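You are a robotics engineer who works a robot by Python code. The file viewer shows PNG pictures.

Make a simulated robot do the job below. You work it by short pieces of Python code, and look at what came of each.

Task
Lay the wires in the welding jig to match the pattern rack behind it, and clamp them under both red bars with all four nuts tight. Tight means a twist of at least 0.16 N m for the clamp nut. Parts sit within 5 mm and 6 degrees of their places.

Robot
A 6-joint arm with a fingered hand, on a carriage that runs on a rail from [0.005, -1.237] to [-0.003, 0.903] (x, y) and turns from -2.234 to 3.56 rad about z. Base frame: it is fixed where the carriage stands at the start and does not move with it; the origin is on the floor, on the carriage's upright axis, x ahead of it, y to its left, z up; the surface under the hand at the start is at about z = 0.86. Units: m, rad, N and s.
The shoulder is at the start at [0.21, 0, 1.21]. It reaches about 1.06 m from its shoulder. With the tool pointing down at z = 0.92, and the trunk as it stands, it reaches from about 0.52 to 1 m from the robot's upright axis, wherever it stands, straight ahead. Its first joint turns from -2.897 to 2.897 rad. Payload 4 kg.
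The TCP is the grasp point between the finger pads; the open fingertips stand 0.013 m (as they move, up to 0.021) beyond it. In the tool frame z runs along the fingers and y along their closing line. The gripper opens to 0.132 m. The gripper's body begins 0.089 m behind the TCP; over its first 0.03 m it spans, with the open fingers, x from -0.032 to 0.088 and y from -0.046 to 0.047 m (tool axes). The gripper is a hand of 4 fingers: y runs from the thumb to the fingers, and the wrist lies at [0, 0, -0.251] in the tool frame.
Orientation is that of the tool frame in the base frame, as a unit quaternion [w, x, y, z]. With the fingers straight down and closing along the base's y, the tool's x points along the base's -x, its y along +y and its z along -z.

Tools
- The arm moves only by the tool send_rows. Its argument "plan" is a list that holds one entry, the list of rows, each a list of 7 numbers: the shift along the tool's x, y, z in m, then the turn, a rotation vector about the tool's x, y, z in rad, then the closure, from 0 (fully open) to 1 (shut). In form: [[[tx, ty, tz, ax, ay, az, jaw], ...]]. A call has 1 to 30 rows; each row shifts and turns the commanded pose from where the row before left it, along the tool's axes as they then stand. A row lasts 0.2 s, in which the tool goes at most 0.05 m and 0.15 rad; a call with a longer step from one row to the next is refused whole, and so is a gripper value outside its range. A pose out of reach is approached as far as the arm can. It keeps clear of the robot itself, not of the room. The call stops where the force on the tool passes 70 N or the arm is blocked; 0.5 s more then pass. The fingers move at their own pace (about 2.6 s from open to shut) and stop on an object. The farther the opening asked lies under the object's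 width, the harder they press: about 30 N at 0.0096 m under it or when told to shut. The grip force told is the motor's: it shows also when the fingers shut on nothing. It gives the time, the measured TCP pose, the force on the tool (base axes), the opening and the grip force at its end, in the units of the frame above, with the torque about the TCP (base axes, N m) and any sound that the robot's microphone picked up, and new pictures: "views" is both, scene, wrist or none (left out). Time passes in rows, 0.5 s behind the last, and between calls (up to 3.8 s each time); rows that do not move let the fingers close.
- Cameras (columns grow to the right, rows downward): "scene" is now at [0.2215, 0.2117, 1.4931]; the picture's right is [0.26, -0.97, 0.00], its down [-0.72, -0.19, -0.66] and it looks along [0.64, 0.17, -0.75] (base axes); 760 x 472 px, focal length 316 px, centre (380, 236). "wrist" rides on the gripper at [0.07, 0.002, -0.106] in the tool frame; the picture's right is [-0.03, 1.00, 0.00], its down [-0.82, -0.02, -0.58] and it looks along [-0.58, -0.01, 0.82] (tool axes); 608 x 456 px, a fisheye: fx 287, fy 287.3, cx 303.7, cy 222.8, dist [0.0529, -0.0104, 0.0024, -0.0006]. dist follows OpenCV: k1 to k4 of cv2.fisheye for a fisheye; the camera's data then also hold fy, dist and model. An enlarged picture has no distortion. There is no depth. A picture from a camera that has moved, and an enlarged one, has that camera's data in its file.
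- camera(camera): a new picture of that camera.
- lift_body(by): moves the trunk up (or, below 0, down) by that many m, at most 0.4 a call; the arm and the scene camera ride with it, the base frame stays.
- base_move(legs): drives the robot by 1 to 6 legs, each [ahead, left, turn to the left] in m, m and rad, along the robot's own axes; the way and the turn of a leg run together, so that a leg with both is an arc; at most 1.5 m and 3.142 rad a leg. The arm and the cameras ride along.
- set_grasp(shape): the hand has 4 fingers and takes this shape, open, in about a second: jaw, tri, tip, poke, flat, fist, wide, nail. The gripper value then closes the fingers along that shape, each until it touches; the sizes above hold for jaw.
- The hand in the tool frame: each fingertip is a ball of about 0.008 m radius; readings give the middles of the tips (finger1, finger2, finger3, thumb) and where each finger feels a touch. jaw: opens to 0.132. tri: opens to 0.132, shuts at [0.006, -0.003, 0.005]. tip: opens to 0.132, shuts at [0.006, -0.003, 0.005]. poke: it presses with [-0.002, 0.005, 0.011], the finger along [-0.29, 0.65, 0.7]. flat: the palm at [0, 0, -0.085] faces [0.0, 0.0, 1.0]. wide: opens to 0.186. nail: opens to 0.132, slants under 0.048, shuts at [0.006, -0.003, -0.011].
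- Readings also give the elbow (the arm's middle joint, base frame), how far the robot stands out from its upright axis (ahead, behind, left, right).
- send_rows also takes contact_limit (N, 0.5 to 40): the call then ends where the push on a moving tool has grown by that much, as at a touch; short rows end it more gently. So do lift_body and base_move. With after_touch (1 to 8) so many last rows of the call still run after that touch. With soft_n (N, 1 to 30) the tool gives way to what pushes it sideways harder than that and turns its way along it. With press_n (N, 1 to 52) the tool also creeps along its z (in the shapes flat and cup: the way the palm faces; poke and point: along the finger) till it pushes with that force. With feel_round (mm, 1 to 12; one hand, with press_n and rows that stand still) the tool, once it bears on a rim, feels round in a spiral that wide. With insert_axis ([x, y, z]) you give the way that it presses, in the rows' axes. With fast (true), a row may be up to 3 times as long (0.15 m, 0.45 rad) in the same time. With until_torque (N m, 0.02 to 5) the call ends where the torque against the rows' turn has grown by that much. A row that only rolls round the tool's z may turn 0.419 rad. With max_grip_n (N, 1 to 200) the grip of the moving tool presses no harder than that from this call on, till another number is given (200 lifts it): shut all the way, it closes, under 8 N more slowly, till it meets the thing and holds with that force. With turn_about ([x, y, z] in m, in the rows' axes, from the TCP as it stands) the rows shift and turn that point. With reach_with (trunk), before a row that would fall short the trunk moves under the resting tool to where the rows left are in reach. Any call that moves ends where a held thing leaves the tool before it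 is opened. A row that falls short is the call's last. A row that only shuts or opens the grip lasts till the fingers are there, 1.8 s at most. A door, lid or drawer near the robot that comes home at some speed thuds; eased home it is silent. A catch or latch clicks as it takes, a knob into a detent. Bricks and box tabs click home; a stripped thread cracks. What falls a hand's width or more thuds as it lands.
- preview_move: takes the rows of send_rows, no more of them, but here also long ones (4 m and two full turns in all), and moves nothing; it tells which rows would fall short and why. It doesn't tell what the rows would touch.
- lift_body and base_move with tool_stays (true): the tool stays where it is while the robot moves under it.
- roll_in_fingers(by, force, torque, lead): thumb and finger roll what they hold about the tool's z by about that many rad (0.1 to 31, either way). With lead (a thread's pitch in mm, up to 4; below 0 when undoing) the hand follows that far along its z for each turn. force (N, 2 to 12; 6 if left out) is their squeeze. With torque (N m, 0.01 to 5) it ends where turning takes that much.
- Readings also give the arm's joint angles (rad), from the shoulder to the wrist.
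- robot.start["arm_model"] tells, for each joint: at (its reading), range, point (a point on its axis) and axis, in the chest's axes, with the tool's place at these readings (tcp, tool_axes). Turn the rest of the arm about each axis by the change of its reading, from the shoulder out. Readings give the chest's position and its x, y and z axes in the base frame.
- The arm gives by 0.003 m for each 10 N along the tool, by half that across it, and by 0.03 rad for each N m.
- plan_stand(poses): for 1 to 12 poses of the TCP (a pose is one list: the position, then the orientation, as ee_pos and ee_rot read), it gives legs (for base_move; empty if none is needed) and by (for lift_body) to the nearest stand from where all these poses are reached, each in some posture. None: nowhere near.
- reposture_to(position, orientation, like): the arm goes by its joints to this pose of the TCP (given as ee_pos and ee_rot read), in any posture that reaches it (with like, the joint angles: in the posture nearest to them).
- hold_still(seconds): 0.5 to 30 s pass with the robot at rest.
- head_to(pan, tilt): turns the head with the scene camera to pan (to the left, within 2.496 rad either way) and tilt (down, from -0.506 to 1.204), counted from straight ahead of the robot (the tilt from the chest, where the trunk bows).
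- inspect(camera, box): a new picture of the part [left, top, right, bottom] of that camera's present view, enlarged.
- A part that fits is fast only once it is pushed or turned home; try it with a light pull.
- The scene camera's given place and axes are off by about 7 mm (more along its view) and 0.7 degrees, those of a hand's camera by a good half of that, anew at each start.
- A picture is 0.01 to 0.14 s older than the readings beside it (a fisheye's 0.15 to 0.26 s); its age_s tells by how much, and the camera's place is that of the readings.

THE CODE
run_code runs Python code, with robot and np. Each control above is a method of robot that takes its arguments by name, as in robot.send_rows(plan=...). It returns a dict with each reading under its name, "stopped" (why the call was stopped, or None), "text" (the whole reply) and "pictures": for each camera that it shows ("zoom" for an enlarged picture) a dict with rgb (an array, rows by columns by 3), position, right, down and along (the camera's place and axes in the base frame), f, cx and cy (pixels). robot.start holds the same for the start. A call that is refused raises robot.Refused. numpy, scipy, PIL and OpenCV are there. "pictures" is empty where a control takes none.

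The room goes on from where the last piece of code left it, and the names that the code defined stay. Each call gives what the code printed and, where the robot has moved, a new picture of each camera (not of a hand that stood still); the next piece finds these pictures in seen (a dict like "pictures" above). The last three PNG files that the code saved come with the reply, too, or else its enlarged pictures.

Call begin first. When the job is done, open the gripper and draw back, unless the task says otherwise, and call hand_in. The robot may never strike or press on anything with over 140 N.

Request:
begin()

```text
The code runs in /workdir/runs/start0.
t: 0.0
ee_pos: [0.6657, -0.1399, 1.1482]
ee_rot: [-0.001, 0.0, 1.0, 0.0]
contact_force: [-0.3, -0.6, 0.4]
wrist_torque: [-0.01, -0.06, -0.01]
gripper_width: 0.1317
grasp_force: 0.1
shape: jaw
fingertips: [[0.0187, 0.0737, 0.0045], [-0.0175, 0.074, 0.0057], [-0.0177, -0.0739, 0.005], [0.0184, -0.0737, 0.0047]]
joint angles: [0.297, 0.288, 0.0, 1.965, 0.0, 0.888, -1.868]
elbow: [0.3605, -0.045, 1.6041]
trunk travel left (down, up): [-0.525, 0.104]
robot x, y, heading: [0.0019, 0.0034, -0.001]
stands out: [0.724, 0.3, 1.133, 1.468]
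chest position: [0.2107, 0.0009, 1.2095]
chest axes: [[1.0, 0.0, 0.0], [0.0, 1.0, 0.0], [0.0, 0.0, 1.0]]
head pan, tilt: [0.262, 0.843]
at 0 s; pictures: scene, wrist
```

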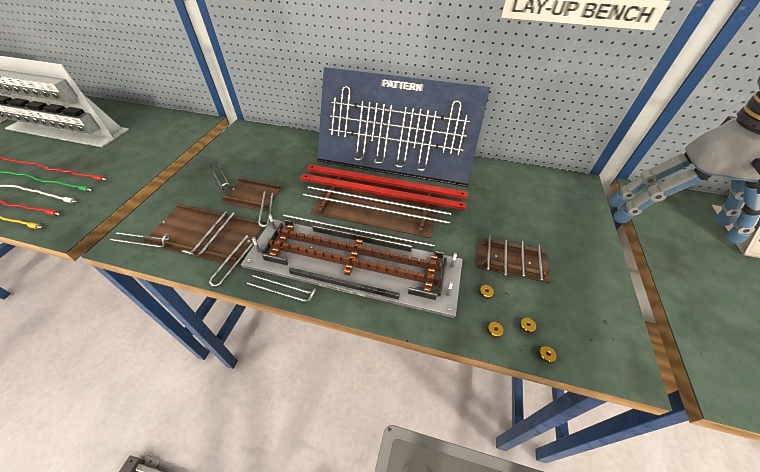

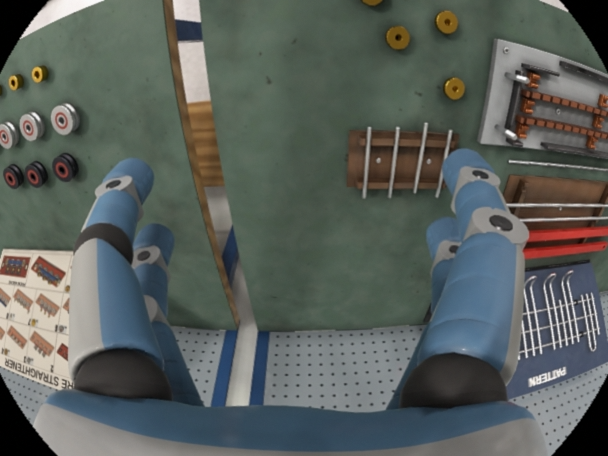

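```python
import time
print({k:v for k,v in robot.start.items() if k not in('pictures',)})
from PIL import Image
def save(p,name):
    Image.fromarray(p['rgb']).save(name)
r=robot.inspect(camera='scene',box=[310,60,500,185]);save(r['pictures']['zoom'],'a.png')
print({k:(v if k!='rgb' else v.shape) for k,v in r['pictures']['zoom'].items()})
r=robot.inspect(camera='scene',box=[230,195,480,330]);save(r['pictures']['zoom'],'b.png')
r=robot.inspect(camera='scene',box=[100,150,330,310]);save(r['pictures']['zoom'],'c.png')
```

```text
{'stopped': None, 'text': 't: 0.0\nee_pos: [0.6657, -0.1399, 1.1482]\nee_rot: [-0.001, 0.0, 1.0, 0.0]\ncontact_force: [-0.3, -0.6, 0.4]\nwrist_torque: [-0.01, -0.06, -0.01]\ngripper_width: 0.1317\ngrasp_force: 0.1\nshape: jaw\nfingertips: [[0.0187, 0.0737, 0.0045], [-0.0175, 0.074, 0.0057], [-0.0177, -0.0739, 0.005], [0.0184, -0.0737, 0.0047]]\njoint angles: [0.297, 0.288, 0.0, 1.965, 0.0, 0.888, -1.868]\nelbow: [0.3605, -0.045, 1.6041]\ntrunk travel left (down, up): [-0.525, 0.104]\nrobot x, y, heading: [0.0019, 0.0034, -0.001]\nstands out: [0.724, 0.3, 1.133, 1.468]\nchest position: [0.2107, 0.0009, 1.2095]\nchest axes: [[1.0, 0.0, 0.0], [0.0, 1.0, 0.0], [0.0, 0.0, 1.0]]\nhead pan, tilt: [0.262, 0.843]', 't': 0.0, 'ee_pos': [0.6657, -0.1399, 1.1482], 'ee_rot': [-0.001, 0.0, 1.0, 0.0], 'contact_force': [-0.3, -0.6, 0.4], 'wrist_torque': [-0.01, -0.06, -0.01], 'gripper_width': 0.1317, 'grasp_force': 0.1, 'shape': 'jaw', 'fingertips': [[0.0187, 0.0737, 0.0045], [-0.0175, 0.074, 0.0057], [-0.0177, -0.0739, 0.005], [0.0184, -0.0737, 0.0047]], 'joint angles': [0.297, 0.288, 0.0, 1.965, 0.0, 0.888, -1.868], 'elbow': [0.3605, -0.045, 1.6041], 'trunk travel left (down, up)': [-0.525, 0.104], 'robot x, y, heading': [0.0019, 0.0034, -0.001], 'stands out':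 [0.724, 0.3, 1.133, 1.468], 'chest position': [0.2107, 0.0009, 1.2095], 'chest axes': [[1.0, 0.0, 0.0], [0.0, 1.0, 0.0], [0.0, 0.0, 1.0]], 'head pan, tilt': [0.262, 0.843], 'arm_model': {'at': [0.29671, 0.2878, 0.0, 1.96559, 0.0, 0.88837, -1.86768], 'range': [[-2.86234, 2.86234], [-1.46608, 2.05949], [0.0, 0.0], [0.03491, 2.56563], [-2.86234, 2.86234], [-2.00713, 2.00713], [-3.00197, 3.00197]], 'point': [[0.0, 0.0, -0.1625], [0.0, 0.0, 0.0], [0.0345, -0.0106, 0.122], [0.1518, -0.0464, 0.3952], [0.2653, -0.0811, 0.3504], [0.455, -0.1391, 0.1891], [0.455, -0.1391, 0.1191]], 'axis': [[0.0, 0.0, -1.0], [0.2924, 0.9563, 0.0], [0.0, 0.0, 0.0], [0.2924, 0.9563, 0.0], [0.742, -0.2269, -0.6308], [0.2924, 0.9563, 0.0], [-0.0001, 0.0, -1.0]], 'slides': [False, False, False, False, False, False, False], 'tcp': [0.455, -0.1391, -0.0623], 'tool_axes': [[-1.0, -0.0001, 0.0001], [-0.0001, 1.0, 0.0], [-0.0001, 0.0, -1.0]]}}
{'position': array([0.2215, 0.2117, 1.4931]), 'right': array([ 0.2587, -0.9659,  0.    ]), 'down': array([-0.7218, -0.1933, -0.6646]), 'along': array([ 0.642 ,  0.1719, -0.7472]), 'f': 1194.5, 'cx': 285.6, 'cy': 664.6, 'age_s': 0.026, 'rgb': (472, 760, 3)}
at 0 s; pictures: a.png, b.png, c.png
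```

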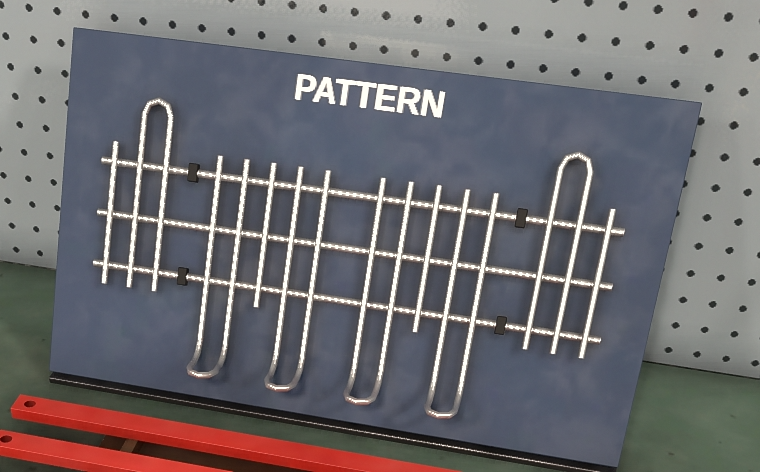

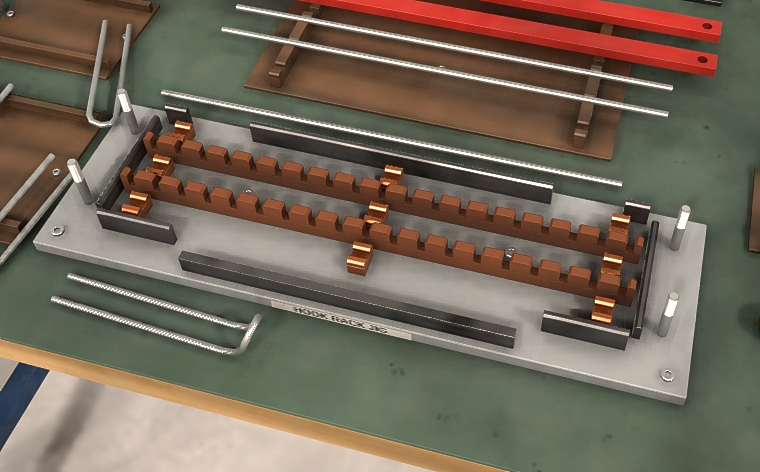

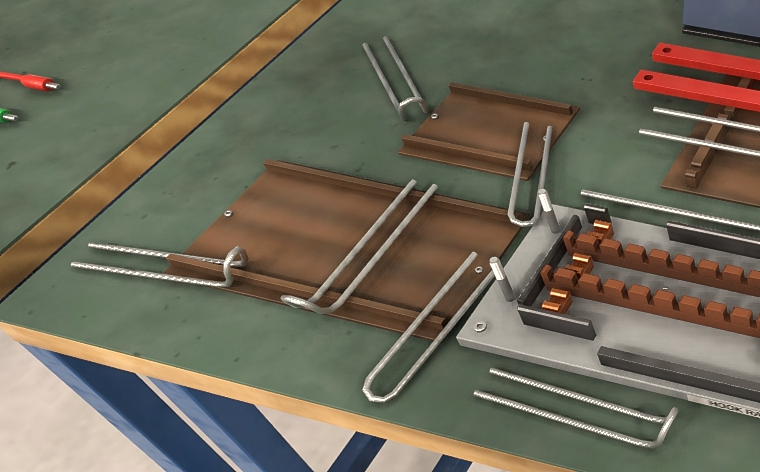

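```python
r=robot.inspect(camera='scene',box=[325,75,415,175]);save(r['pictures']['zoom'],'a.png')
r=robot.inspect(camera='scene',box=[400,85,490,180]);save(r['pictures']['zoom'],'b.png')
r=robot.inspect(camera='scene',box=[460,220,590,370]);save(r['pictures']['zoom'],'c.png')
```

```text
at 0 s; pictures: a.png, b.png, c.png
```

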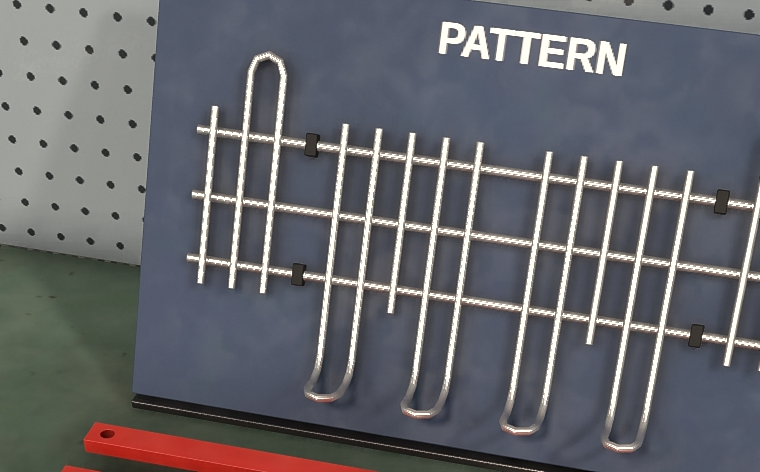

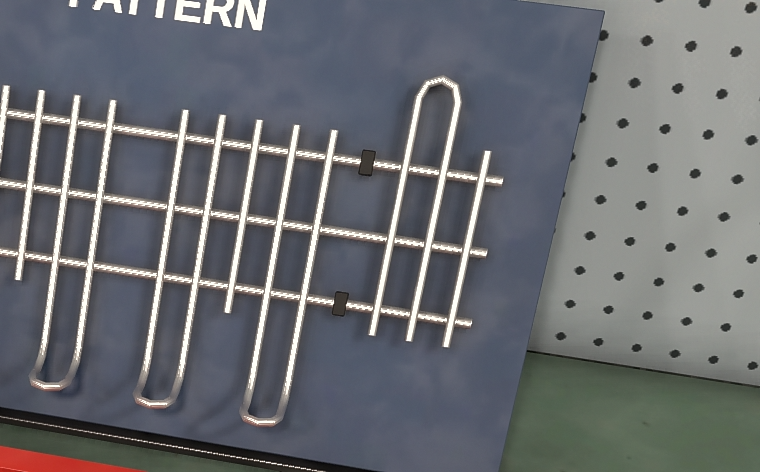

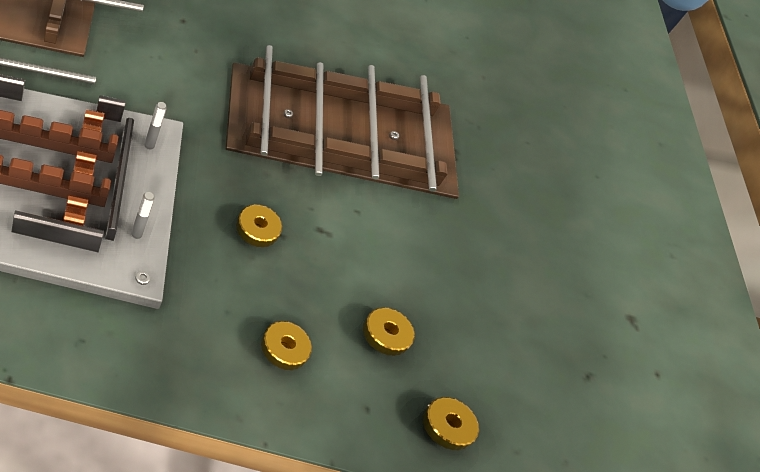

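```python
r=robot.inspect(camera='scene',box=[235,205,345,275]);save(r['pictures']['zoom'],'a.png')
r=robot.inspect(camera='scene',box=[370,235,475,320]);save(r['pictures']['zoom'],'b.png')
r=robot.inspect(camera='scene',box=[195,155,295,235]);save(r['pictures']['zoom'],'c.png')
```

```text
at 0 s; pictures: a.png, b.png, c.png
```

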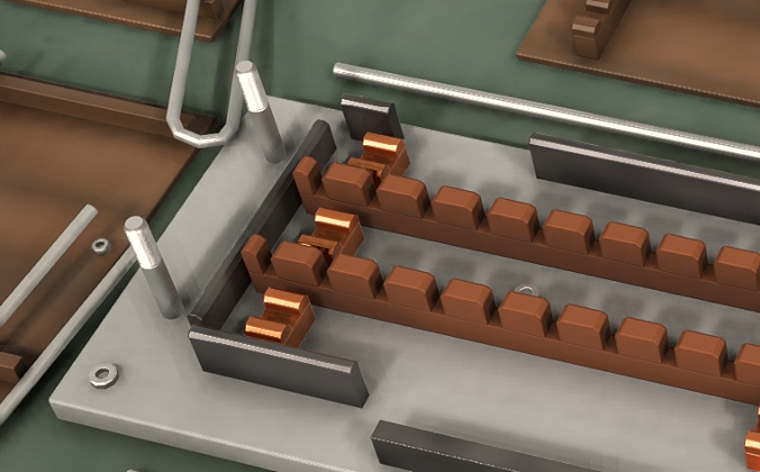

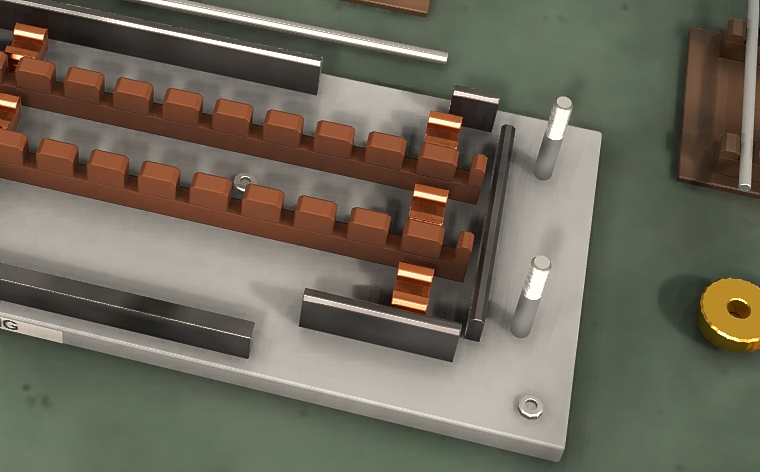

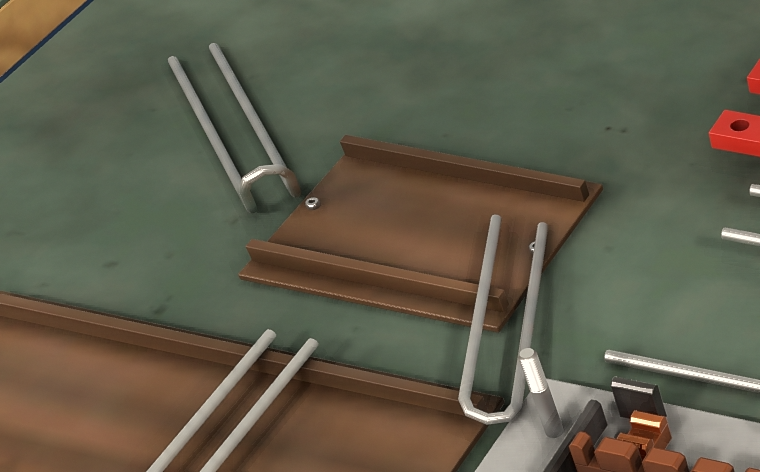

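```python
import numpy as np, cv2, pickle, os
from scipy.spatial.transform import Rotation as Rot
from scipy.optimize import least_squares
from PIL import Image, ImageDraw
np.set_printoptions(precision=4,suppress=True,linewidth=160)
def q2R(q): return Rot.from_quat([q[1],q[2],q[3],q[0]]).as_matrix()
def R2q(R):
    q=Rot.from_matrix(R).as_quat(); return [q[3],q[0],q[1],q[2]]
def ray(p,u,v):
    if 'dist' in p and p.get('dist') is not None and np.any(p['dist']):
        K=np.array([[p['f'],0,p['cx']],[0,p.get('fy',p['f']),p['cy']],[0,0,1.]])
        xd=(u-p['cx'])/p['f']; yd=(v-p['cy'])/p.get('fy',p['f'])
        td=np.hypot(xd,yd); th=td; k=p['dist']
        for _ in range(20):
            th=td/(1+k[0]*th**2+k[1]*th**4+k[2]*th**6+k[3]*th**8)
        s=np.sin(th)/max(td,1e-9); c=np.array([xd*s,yd*s,np.cos(th)])
    else:
        c=np.array([(u-p['cx'])/p['f'],(v-p['cy'])/p['f'],1.]); c/=np.linalg.norm(c)
    d=c[0]*np.array(p['right'])+c[1]*np.array(p['down'])+c[2]*np.array(p['along'])
    return np.array(p['position']),d/np.linalg.norm(d)
def onz(p,u,v,z):
    o,d=ray(p,u,v); return o+d*(z-o[2])/d[2]
S0=robot.start['pictures']['scene']; W0=robot.start['pictures']['wrist']
print({k:v for k,v in W0.items() if k!='rgb'})
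for n,(u,v) in dict(jigFL=(241,266),jigFR=(456,317),jigBR=(462,257),nut1=(487,291),nut4=(548,354),short=(514,259),hookL=(112,237),loopL=(211,165),patL=(318,160),patR=(470,185),bar=(305,168),tableFL=(80,260),tableFR=(667,408)).items():
    print(n,onz(S0,u,v,0.865))
print(onz(W0,455,88,0.87),onz(W0,398,37,0.87))
```

```text
{'position': array([ 0.5958, -0.1364,  1.2537]), 'right': array([ 0.0232,  0.9998, -0.001 ]), 'down': array([ 0.8167, -0.0184,  0.5767]), 'along': array([ 0.5765, -0.0142, -0.817 ]), 'f': 287.0, 'cx': 303.7, 'cy': 222.8, 'fy': 287.3, 'dist': array([ 0.0529, -0.0104,  0.0024, -0.0006]), 'model': 'fisheye', 'age_s': 0.218}
jigFL [0.578  0.6598 0.865 ]
jigFR [0.5771 0.1366 0.865 ]
jigBR [0.7463 0.1392 0.865 ]
nut1 [0.6612 0.0745 0.865 ]
nut4 [ 0.5435 -0.0491  0.865 ]
short [0.7735 0.0132 0.865 ]
hookL [0.574  1.0413 0.865 ]
loopL [0.9208 0.9799 0.865 ]
patL [1.0391 0.6475 0.865 ]
patR [1.038  0.1413 0.865 ]
bar [0.9863 0.6716 0.865 ]
tableFL [0.4907 1.0569 0.865 ]
tableFR [ 0.4959 -0.247   0.865 ]
[0.6441 0.0707 0.87  ] [ 0.5842 -0.0181  0.87  ]
at 0 s; pictures: none, as the robot has not moved
```

```python
r=robot.base_move(legs=[[0,0.4,0]]); print(r['text'])
r=robot.head_to(pan=-0.35,tilt=0.85); print(r['text'])
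print({k:v for k,v in r['pictures']['scene'].items() if k!='rgb'})
```

```text
t: 2.6
ee_pos: [0.6639, 0.2611, 1.1483]
ee_rot: [0.001, -0.002, 1.0, 0.0]
contact_force: [0.7, 0.5, 0.6]
wrist_torque: [0.01, -0.04, 0.04]
gripper_width: 0.1317
grasp_force: 0.0
shape: jaw
fingertips: [[0.0187, 0.0737, 0.0045], [-0.0175, 0.074, 0.0057], [-0.0177, -0.0739, 0.005], [0.0184, -0.0737, 0.0047]]
joint angles: [0.297, 0.288, 0.0, 1.965, 0.0, 0.888, -1.868]
elbow: [0.3634, 0.3509, 1.6045]
trunk travel left (down, up): [-0.525, 0.104]
robot x, y, heading: [-0.0004, 0.4006, 0.003]
stands out: [0.724, 0.3, 0.736, 1.864]
chest position: [0.2096, 0.3962, 1.2103]
chest axes: [[1.0, 0.0039, 0.0], [-0.0039, 1.0, 0.0], [0.0, 0.0, 1.0]]
head pan, tilt: [0.262, 0.843]
t: 4.0
ee_pos: [0.6643, 0.261, 1.148]
ee_rot: [0.001, -0.002, 1.0, 0.0]
contact_force: [0.1, 0.2, -0.3]
wrist_torque: [0.01, 0.0, 0.02]
gripper_width: 0.1317
grasp_force: 0.2
shape: jaw
fingertips: [[0.0187, 0.0737, 0.0045], [-0.0175, 0.074, 0.0057], [-0.0177, -0.0739, 0.005], [0.0184, -0.0737, 0.0047]]
joint angles: [0.297, 0.288, 0.0, 1.965, 0.0, 0.888, -1.868]
elbow: [0.3634, 0.3509, 1.6045]
trunk travel left (down, up): [-0.525, 0.104]
robot x, y, heading: [-0.0004, 0.4011, 0.003]
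stands out: [0.724, 0.3, 0.735, 1.865]
chest position: [0.2079, 0.3977, 1.2096]
chest axes: [[1.0, 0.0039, 0.0], [-0.0039, 1.0, 0.0], [0.0, 0.0, 1.0]]
head pan, tilt: [-0.351, 0.85]
{'position': array([0.2166, 0.5593, 1.4925]), 'right': array([-0.3406, -0.9402,  0.    ]), 'down': array([-0.7068,  0.256 , -0.6595]), 'along': array([ 0.6201, -0.2246, -0.7517]), 'f': 316.3, 'cx': 380.0, 'cy': 236.0, 'age_s': 0.029}
at 4 s; pictures: scene, wrist
```

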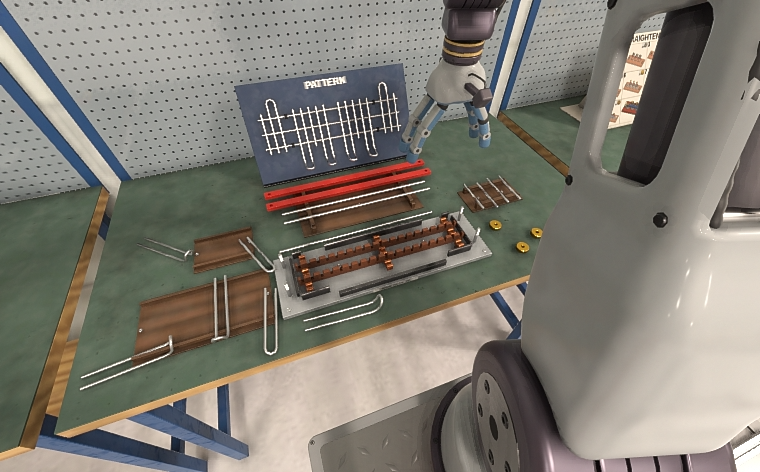

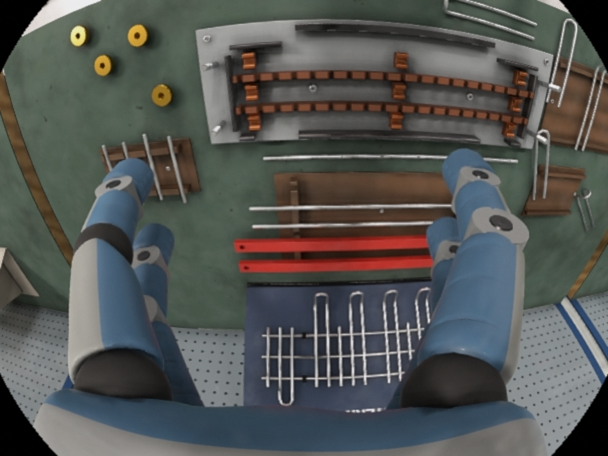

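```python
ST={}
def upd(r):
    global ST
    ST={k:v for k,v in r.items() if k!='pictures'}
    return r
upd(r)
R0=np.array([[-1,0,0],[0,1,0],[0,0,-1.]])
def Rz(a): return Rot.from_rotvec([0,0,a]).as_matrix()
def Ry(a): return Rot.from_rotvec([0,a,0]).as_matrix()
def Rx(a): return Rot.from_rotvec([a,0,0]).as_matrix()
def RT(yaw=0,tilt=0,roll=0):
    # degrees; tilt>0 : camera looks more straight down
    return Rz(np.radians(yaw))@Ry(np.radians(tilt))@Rx(np.radians(roll))@R0
def pose(): return np.array(ST['ee_pos']),q2R(ST['ee_rot'])
JAW=0.0
def mkrows(p0,Ra,p1,Rb,jaw,step=0.04,astep=0.12,n=None):
    dp=np.array(p1)-p0; rv=Rot.from_matrix(Ra.T@Rb).as_rotvec()
    if n is None: n=max(1,int(np.ceil(max(np.linalg.norm(dp)/step,np.linalg.norm(rv)/astep))))
    rows=[];Rc=Ra.copy()
    for i in range(n):
        rows.append(list(map(float,Rc.T@dp/n))+list(map(float,rv/n))+[float(jaw)])
        Rc=Rc@Rot.from_rotvec(rv/n).as_matrix()
    return rows
def brief(r=None):
    r=r or ST
    p=np.array(r['ee_pos']);R=q2R(r['ee_rot'])
    e=Rot.from_matrix(R@R0.T).as_euler('ZYX',degrees=True)
    print('t%.0f p'%r['t'],p,'ypr',np.round(e,1),'F',r['contact_force'],'T',r['wrist_torque'],'w',r['gripper_width'],'g',r['grasp_force'],'stop:',r['stopped'], {k:v for k,v in r.items() if any(s in k for s in('touch','sound','feel'))})
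def send(rows,**kw):
    r=upd(robot.send_rows(plan=[rows],**kw)); return r
def goto(p,R=None,jaw=None,step=0.04,astep=0.12,v=True,**kw):
    global JAW
    if jaw is not None: JAW=jaw
    p0,Ra=pose()
    if R is None: R=Ra
    rows=mkrows(p0,Ra,p,R,JAW,step,astep)
    for i in range(0,len(rows),30):
        r=send(rows[i:i+30],**kw)
        if r['stopped']: break
    if v or r['stopped']: brief(r)
    return r
r=goto([0.62,0.40,1.08],RT(0,20))
print(r['text'])
```

```text
t6 p [0.6187 0.4003 1.0788] ypr [ 0.  20.1  0.1] F [0.0, -0.8, 0.3] T [-0.01, -0.03, 0.0] w 0.1317 g 0.1 stop: None {}
t: 5.5
ee_pos: [0.6187, 0.4003, 1.0788]
ee_rot: [-0.175, 0.0, 0.985, 0.001]
contact_force: [0.0, -0.8, 0.3]
wrist_torque: [-0.01, -0.03, 0.0]
gripper_width: 0.1317
grasp_force: 0.1
shape: jaw
fingertips: [[0.0187, 0.0737, 0.0045], [-0.0175, 0.074, 0.0057], [-0.0177, -0.0739, 0.005], [0.0184, -0.0737, 0.0047]]
joint angles: [0.002, 0.452, 0.0, 1.981, 0.002, 1.061, -1.569]
elbow: [0.4283, 0.3969, 1.5752]
joints allow a turn about the tool's z of: [4.538, -1.396]
trunk travel left (down, up): [-0.525, 0.104]
robot x, y, heading: [-0.0004, 0.4011, 0.003]
stands out: [0.757, 0.3, 0.735, 1.865]
chest position: [0.2078, 0.3976, 1.2096]
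chest axes: [[1.0, 0.0039, 0.0001], [-0.0039, 1.0, 0.0], [-0.0001, 0.0, 1.0]]
head pan, tilt: [-0.351, 0.85]
at 6 s; pictures: scene, wrist
```

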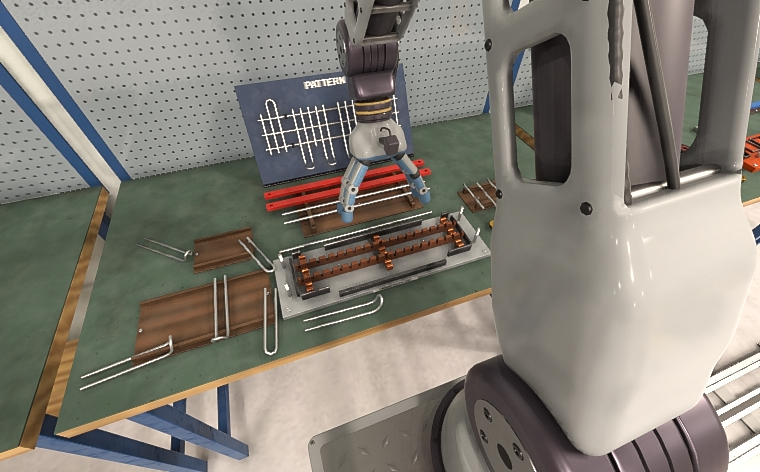

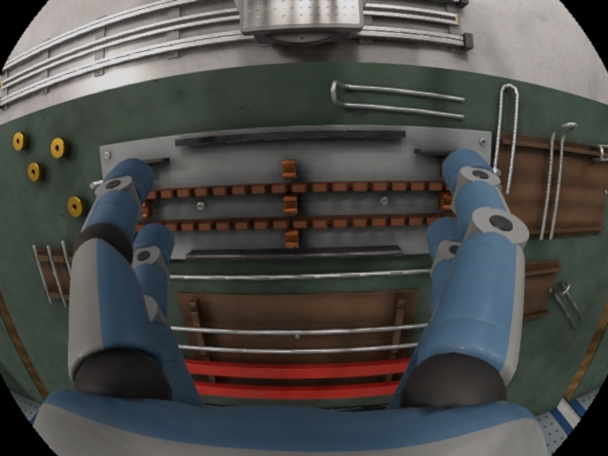

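```python
def zoom(box,cam='wrist',name=None):
    r=robot.inspect(camera=cam,box=[int(b) for b in box]); p=r['pictures']['zoom']
    p['ee_pos']=np.array(ST['ee_pos']);p['ee_R']=q2R(ST['ee_rot']);p['cam']=cam
    if name: save(p,name)
    return p
t=time.time()
p=zoom([160,110,440,290],name='a.png'); print({k:(v if k!='rgb' else v.shape) for k,v in p.items()},time.time()-t)
p=zoom([320,60,480,140],name='b.png'); print({k:(v if k!='rgb' else v.shape) for k,v in p.items()})
p=zoom([245,150,345,225],name='c.png'); print({k:(v if k!='rgb' else v.shape) for k,v in p.items()})
print({k:(v if k!='rgb' else v.shape) for k,v in seen['wrist'].items()})
```

```text
{'position': array([0.5904, 0.4023, 1.2017]), 'right': array([ 0.0238,  0.9997, -0.0088]), 'down': array([ 0.9652, -0.0206,  0.2608]), 'along': array([ 0.2604, -0.0147, -0.9654]), 'f': 552.8, 'cx': 313.2, 'cy': 355.8, 'age_s': 0.213, 'rgb': (608, 608, 3), 'ee_pos': array([0.6187, 0.4003, 1.0788]), 'ee_R': array([[-0.9388,  0.0003, -0.3445],
       [-0.0003,  1.    ,  0.002 ],
       [ 0.3445,  0.002 , -0.9388]]), 'cam': 'wrist'} 1.2402243614196777
{'position': array([0.5904, 0.4023, 1.2017]), 'right': array([ 0.0238,  0.9997, -0.0088]), 'down': array([ 0.9652, -0.0206,  0.2608]), 'along': array([ 0.2604, -0.0147, -0.9654]), 'f': 850.6, 'cx': -49.6, 'cy': 732.6, 'age_s': 0.213, 'rgb': (608, 608, 3), 'ee_pos': array([0.6187, 0.4003, 1.0788]), 'ee_R': array([[-0.9388,  0.0003, -0.3445],
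       [-0.0003,  1.    ,  0.002 ],
       [ 0.3445,  0.002 , -0.9388]]), 'cam': 'wrist'}
{'position': array([0.5904, 0.4023, 1.2017]), 'right': array([ 0.0238,  0.9997, -0.0088]), 'down': array([ 0.9652, -0.0206,  0.2608]), 'along': array([ 0.2604, -0.0147, -0.9654]), 'f': 1696.8, 'cx': 357.6, 'cy': 519.1, 'age_s': 0.213, 'rgb': (608, 608, 3), 'ee_pos': array([0.6187, 0.4003, 1.0788]), 'ee_R': array([[-0.9388,  0.0003, -0.3445],
       [-0.0003,  1.    ,  0.002 ],
       [ 0.3445,  0.002 , -0.9388]]), 'cam': 'wrist'}
{'position': array([0.5904, 0.4023, 1.2017]), 'right': array([ 0.0238,  0.9997, -0.0088]), 'down': array([ 0.9652, -0.0206,  0.2608]), 'along': array([ 0.2604, -0.0147, -0.9654]), 'f': 287.0, 'cx': 303.7, 'cy': 222.8, 'fy': 287.3, 'dist': array([ 0.0529, -0.0104,  0.0024, -0.0006]), 'model': 'fisheye', 'age_s': 0.213, 'rgb': (456, 608, 3)}
at 6 s; pictures: a.png, b.png, c.png
```

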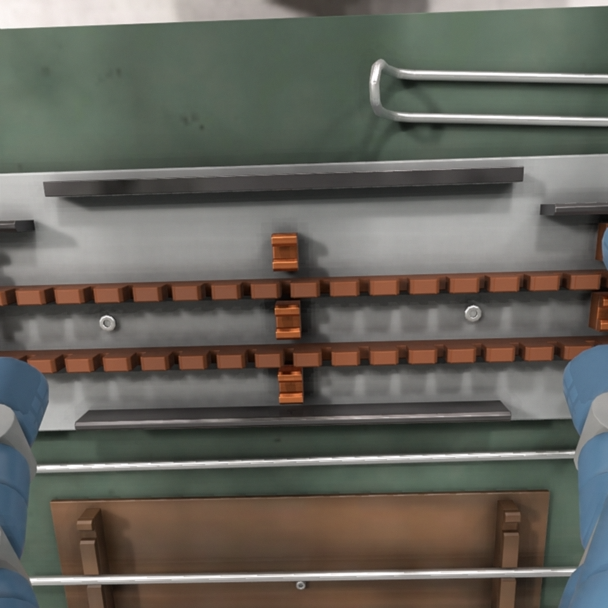

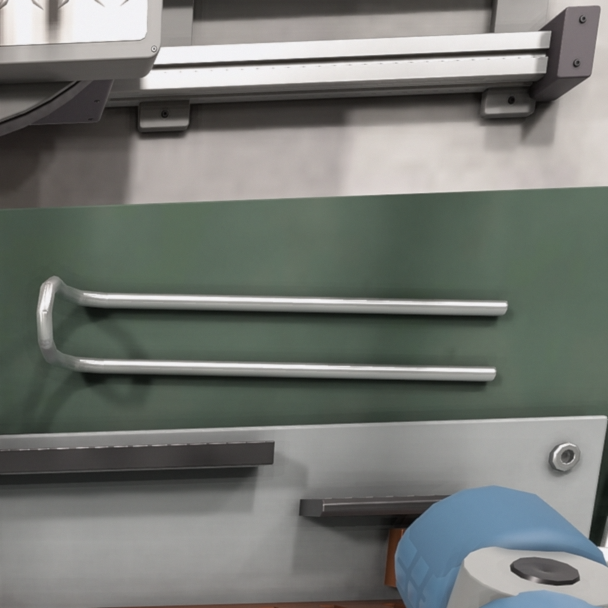

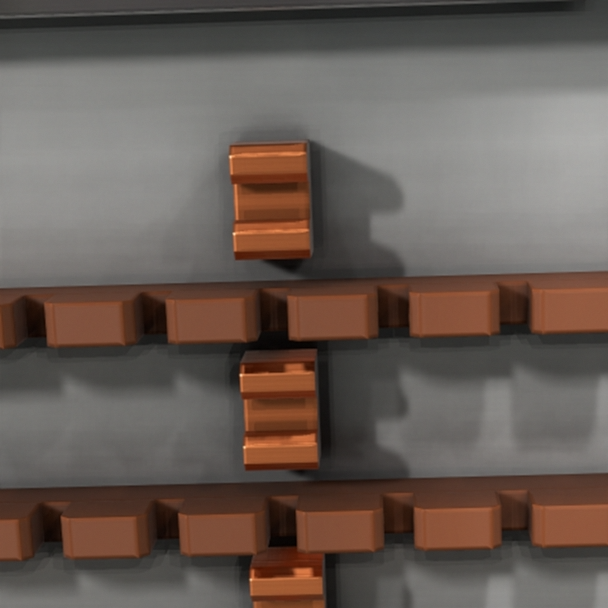

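```python
SH={}
def shot(name,boxes=None):
    r=robot.camera(camera='wrist'); upd({**ST,**{k:v for k,v in r.items() if k!='pictures'}}) if 'ee_pos' in r else None
    w=r['pictures']['wrist']; w['ee_pos']=np.array(ST['ee_pos']); w['ee_R']=q2R(ST['ee_rot']); w['cam']='wrist'
    tiles=[zoom(b) for b in (boxes or [])]
    SH[name]=dict(raw=w,tiles=tiles); return SH[name]
CB=[[150,20,310,180],[295,20,455,180],[165,165,310,310],[295,165,440,310]]
t=time.time()
r=robot.camera(camera='wrist'); print(r.keys())
shot('c0',CB)
for i,(p,R) in enumerate([([0.70,0.40,1.06],RT(0,0)),([0.66,0.33,1.08],RT(40,20)),([0.66,0.45,1.08],RT(-45,20)),([0.68,0.42,1.06],RT(-90,10)),([0.72,0.42,1.08],RT(-135,25)),([0.74,0.38,1.06],RT(-180,15)),([0.76,0.38,1.10],RT(-180,40)),([0.70,0.34,1.10],RT(-90,35))]):
    r=goto(p,R); print(r['joint angles'])
    if r['stopped']: break
    robot.hold_still(seconds=0.5); shot('c%d'%(i+1),CB)
print(time.time()-t)
# camera in the tool frame per readings
for k,s in SH.items():
    w=s['raw']; Rc=np.array([w['right'],w['down'],w['along']]).T
    print(k,w['ee_R'].T@(w['position']-w['ee_pos']),Rot.from_matrix(w['ee_R'].T@Rc).as_rotvec())
```

```text
dict_keys(['stopped', 'text', 'taken', 'pictures'])
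t7 p [0.6995 0.3988 1.0609] ypr [0.1 0.2 0. ] F [1.3, 0.1, -0.4] T [-0.01, -0.03, 0.03] w 0.1317 g 0.1 stop: None {}
[0.0, 0.45, 0.0, 1.993, -0.003, 0.7, -1.564]
t9 p [0.6625 0.3309 1.0798] ypr [39.5 19.9 -0.6] F [-1.1, -0.3, -0.6] T [-0.01, -0.02, -0.03] w 0.1317 g 0.1 stop: None {}
[0.026, 0.487, 0.0, 1.915, -0.272, 1.019, -2.107]
t12 p [0.6576 0.4485 1.0799] ypr [-44.6  20.1   0.1] F [-0.3, 0.8, -0.3] T [0.03, -0.01, -0.01] w 0.1317 g 0.1 stop: None {}
[0.024, 0.473, 0.0, 1.937, 0.286, 1.007, -0.998]
t15 p [0.6817 0.4209 1.0604] ypr [-90.3   9.8  -0.1] F [-0.4, 0.2, 0.4] T [0.01, 0.0, -0.02] w 0.1317 g 0.0 stop: None {}
[0.047, 0.422, 0.0, 2.056, 0.272, 0.689, -0.25]
t17 p [0.7193 0.4204 1.0803] ypr [-135.2   25.3   -0.1] F [-0.3, -0.8, -0.1] T [-0.01, -0.03, 0.02] w 0.1317 g 0.0 stop: None {}
[0.126, 0.363, 0.0, 2.162, 0.827, 0.473, -0.052]
t19 p [0.7402 0.3803 1.0592] ypr [-179.9   14.7    0.1] F [-0.7, -1.1, -0.3] T [0.01, -0.04, 0.0] w 0.1317 g 0.1 stop: None {}
[0.042, 0.422, 0.0, 2.077, 0.019, 0.384, 1.513]
t21 p [0.7541 0.3792 1.0845] ypr [-179.6   30.6    0.2] F [0.4, 0.4, -0.3] T [-0.03, -0.07, -0.03] w 0.1317 g 0.1 stop: None {}
[0.047, 0.34, 0.0, 2.227, 0.494, 0.045, 1.037]
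t25 p [0.6994 0.3394 1.1003] ypr [-90.   34.8   0.3] F [0.1, -0.6, -1.0] T [0.02, -0.03, -0.03] w 0.1317 g 0.0 stop: None {}
[0.393, 0.522, 0.0, 1.88, 0.641, 1.091, -0.794]
53.92223763465881
c0 [ 0.0689  0.0022 -0.1056] [-0.4757 -0.4913  1.5406]
c1 [ 0.0686  0.0033 -0.1044] [-0.4783 -0.4952  1.5412]
c2 [ 0.0705  0.0022 -0.1057] [-0.4775 -0.4902  1.5407]
c3 [ 0.0713  0.0019 -0.1077] [-0.4794 -0.4856  1.5414]
c4 [ 0.07    0.0021 -0.1065] [-0.4781 -0.4871  1.5372]
c5 [ 0.0691  0.0005 -0.106 ] [-0.4786 -0.4938  1.538 ]
c6 [ 0.0694  0.0017 -0.1068] [-0.4803 -0.4873  1.5386]
c7 [ 0.0694 -0.0008 -0.1072] [-0.4799 -0.4898  1.5415]
c8 [ 0.0722  0.0029 -0.1055] [-0.4765 -0.4903  1.542 ]
at 26 s; pictures: scene, wrist, 078_zoom.png, 079_zoom.png, 080_zoom.png
```

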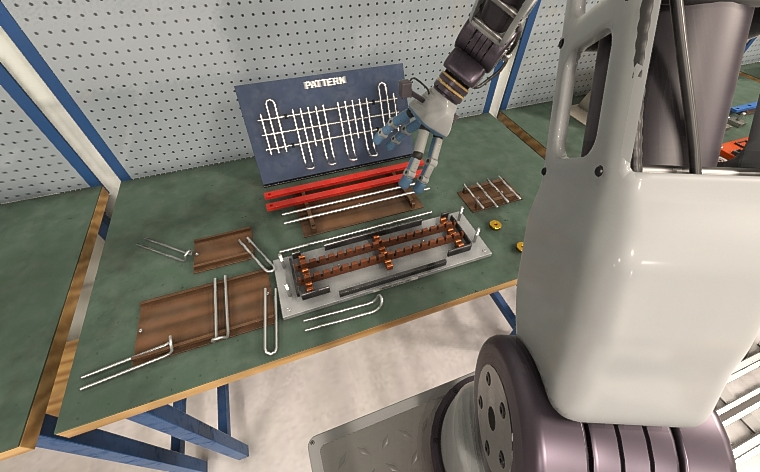

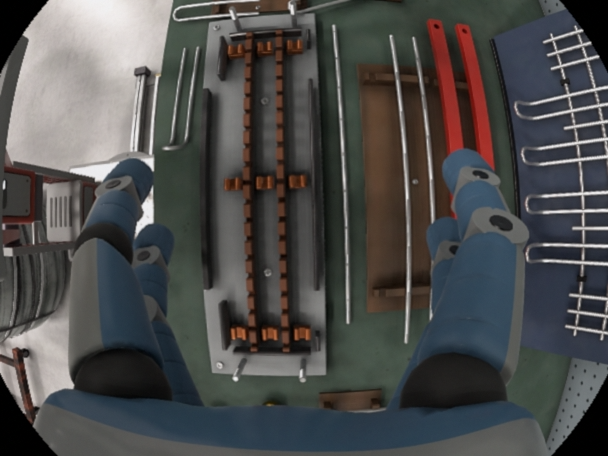

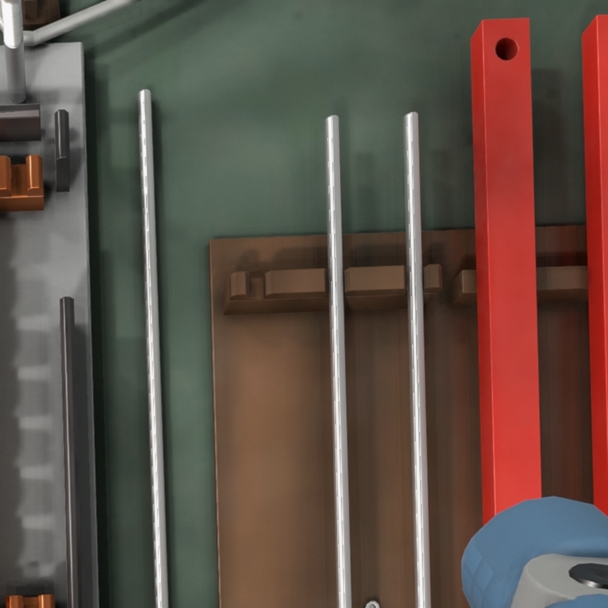

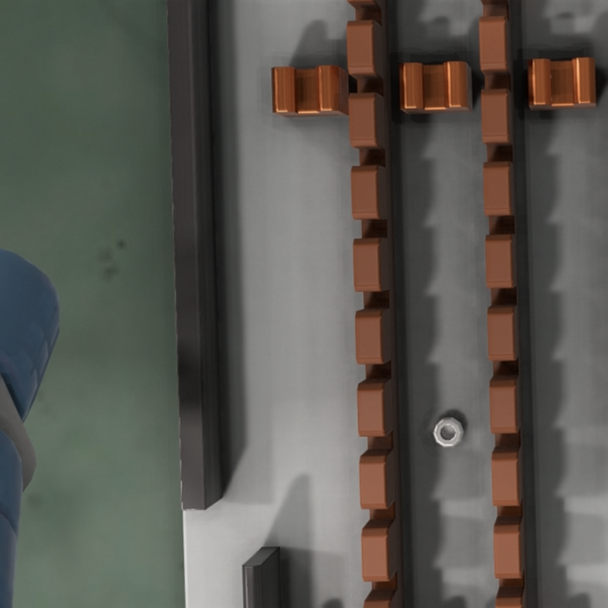

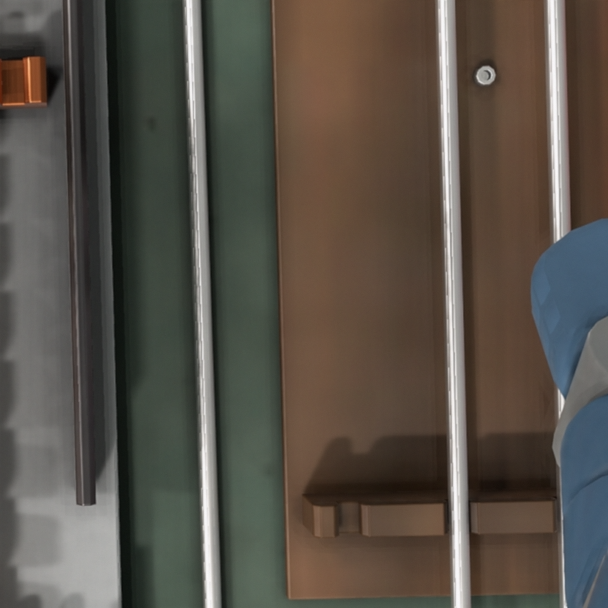

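```python
CORR=np.zeros(6)  # rotvec (cam axes), shift (cam axes)
def campose(p,corr=None):
    corr=CORR if corr is None else corr
    Rc=np.array([p['right'],p['down'],p['along']],float).T
    U,_,Vt=np.linalg.svd(Rc); Rc=U@Vt
    o=np.array(p['position'],float)
    if p.get('cam','wrist')!='wrist': return o,Rc
    return o+Rc@corr[3:],Rc@Rot.from_rotvec(corr[:3]).as_matrix()
def isfish(p): return p.get('model')=='fisheye'
def proj(p,X,corr=None):
    o,Rc=campose(p,corr); c=(np.asarray(X,float)-o)@Rc
    if isfish(p):
        r=np.hypot(c[...,0],c[...,1]); th=np.arctan2(r,c[...,2]); k=p['dist']
        td=th*(1+k[0]*th**2+k[1]*th**4+k[2]*th**6+k[3]*th**8); s=td/np.maximum(r,1e-12)
        return np.stack([p['f']*c[...,0]*s+p['cx'],p['fy']*c[...,1]*s+p['cy']],-1)
    z=np.where(c[...,2]>1e-4,c[...,2],1e-4)
    return np.stack([p['f']*c[...,0]/z+p['cx'],p['f']*c[...,1]/z+p['cy']],-1)
def camdir(p,u,v):
    if isfish(p):
        xd=(u-p['cx'])/p['f']; yd=(v-p['cy'])/p['fy']; td=np.hypot(xd,yd); th=td; k=p['dist']
        for _ in range(20): th=td/(1+k[0]*th**2+k[1]*th**4+k[2]*th**6+k[3]*th**8)
        s=np.sin(th)/max(td,1e-9); return np.array([xd*s,yd*s,np.cos(th)])
    c=np.array([(u-p['cx'])/p['f'],(v-p['cy'])/p['f'],1.]); return c/np.linalg.norm(c)
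def ray(p,u,v,corr=None):
    o,Rc=campose(p,corr); return o,Rc@camdir(p,u,v)
def onz(p,u,v,z):
    o,d=ray(p,u,v); return o+d*(z-o[2])/d[2]
def tri(rays):
    A=np.zeros((3,3));b=np.zeros(3)
    for o,d in rays:
        M=np.eye(3)-np.outer(d,d);A+=M;b+=M@o
    X=np.linalg.solve(A,b)
    return X,[float(np.linalg.norm(np.cross(X-o,d))) for o,d in rays]
def sample(s,X,useraw=True):
    out=np.zeros(X.shape[:2]+(3,),np.uint8); mask=np.zeros(X.shape[:2],bool)
    ims=([s['raw']] if useraw and s.get('raw') is not None else [])+sorted(s['tiles'],key=lambda p:p['f'])
    for p in ims:
        uv=proj(p,X).astype(np.float32); h,w=p['rgb'].shape[:2]
        ok=(uv[...,0]>1)&(uv[...,0]<w-2)&(uv[...,1]>1)&(uv[...,1]<h-2)
        if not ok.any(): continue
        im=cv2.remap(np.ascontiguousarray(p['rgb']),uv[...,0],uv[...,1],cv2.INTER_CUBIC)
        out[ok]=im[ok]; mask|=ok
    return out,mask
def ortho(s,z,xr,yr,res=0.0005,useraw=True):
    # picture up = +x, right = -y
    xs=np.arange(xr[1],xr[0],-res); ys=np.arange(yr[1],yr[0],-res)
    X=np.stack(np.broadcast_arrays(xs[:,None],ys[None,:],z),-1)
    return sample(s,X,useraw)
names=[k for k in SH]
sift=cv2.SIFT_create(contrastThreshold=0.01)
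feat={}
xr,yr,res=(0.48,1.0),(0.05,0.75),0.0005
for k in names:
    im,m=ortho(SH[k],0.87,xr,yr,res,useraw=False)
    g=cv2.cvtColor(im,cv2.COLOR_RGB2GRAY); m=cv2.erode(m.astype(np.uint8),np.ones((15,15)))
    kp,de=sift.detectAndCompute(g,m)
    pts=np.array([[xr[1]-q.pt[1]*res,yr[1]-q.pt[0]*res,0.87] for q in kp])
    o,Rc=campose(SH[k]['raw']); d=(pts-o)@Rc; d/=np.linalg.norm(d,axis=1)[:,None]
    feat[k]=(pts,de,d,np.array([q.size for q in kp]))
    if k in('c0','c6'): Image.fromarray(im).save(k+'.png')
M=[]
bf=cv2.BFMatcher()
for i,a in enumerate(names):
    for b in names[i+1:]:
        D=np.linalg.norm(feat[a][0][:,None,:2]-feat[b][0][None,:,:2],axis=2)<0.02
        mm=bf.knnMatch(feat[a][1],feat[b][1],2,mask=D.astype(np.uint8))
        g=[m[0] for m in mm if len(m)==2 and m[0].distance<0.6*m[1].distance and m[0].distance<200 and feat[a][3][m[0].queryIdx]<20]
        M+=[(a,b,m.queryIdx,m.trainIdx) for m in g]
print(len(M))
ia=np.array([names.index(m[0]) for m in M]); ib=np.array([names.index(m[1]) for m in M])
da=np.array([feat[m[0]][2][m[2]] for m in M]); db=np.array([feat[m[1]][2][m[3]] for m in M])
def resid(x,free=False):
    O=[];Rs=[]
    for j,k in enumerate(names):
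        c=x[:6]+(x[6+6*j:12+6*j] if free else 0)
        o,Rc=campose(SH[k]['raw'],c);O.append(o);Rs.append(Rc)
    O=np.array(O);Rs=np.array(Rs)
    A=np.einsum('nij,nj->ni',Rs[ia],da);B=np.einsum('nij,nj->ni',Rs[ib],db)
    n=np.cross(A,B); n/=np.linalg.norm(n,axis=1)[:,None]
    return np.sum(n*(O[ia]-O[ib]),1)*1000
print('before',np.median(np.abs(resid(np.zeros(6)))))
s=least_squares(resid,np.zeros(6),loss='cauchy',f_scale=1.0,x_scale=0.01)
s=least_squares(resid,s.x,loss='cauchy',f_scale=0.2,x_scale=0.01)
print(s.x,np.percentile(np.abs(s.fun),[25,50,75,90]))
```

```text
3395
before 2.0683224499846093
[ 0.006  -0.0015 -0.0106  0.003   0.0012  0.0023] [0.2909 0.7332 1.5255 3.4913]
at 26 s; pictures: c0.png, c6.png
```

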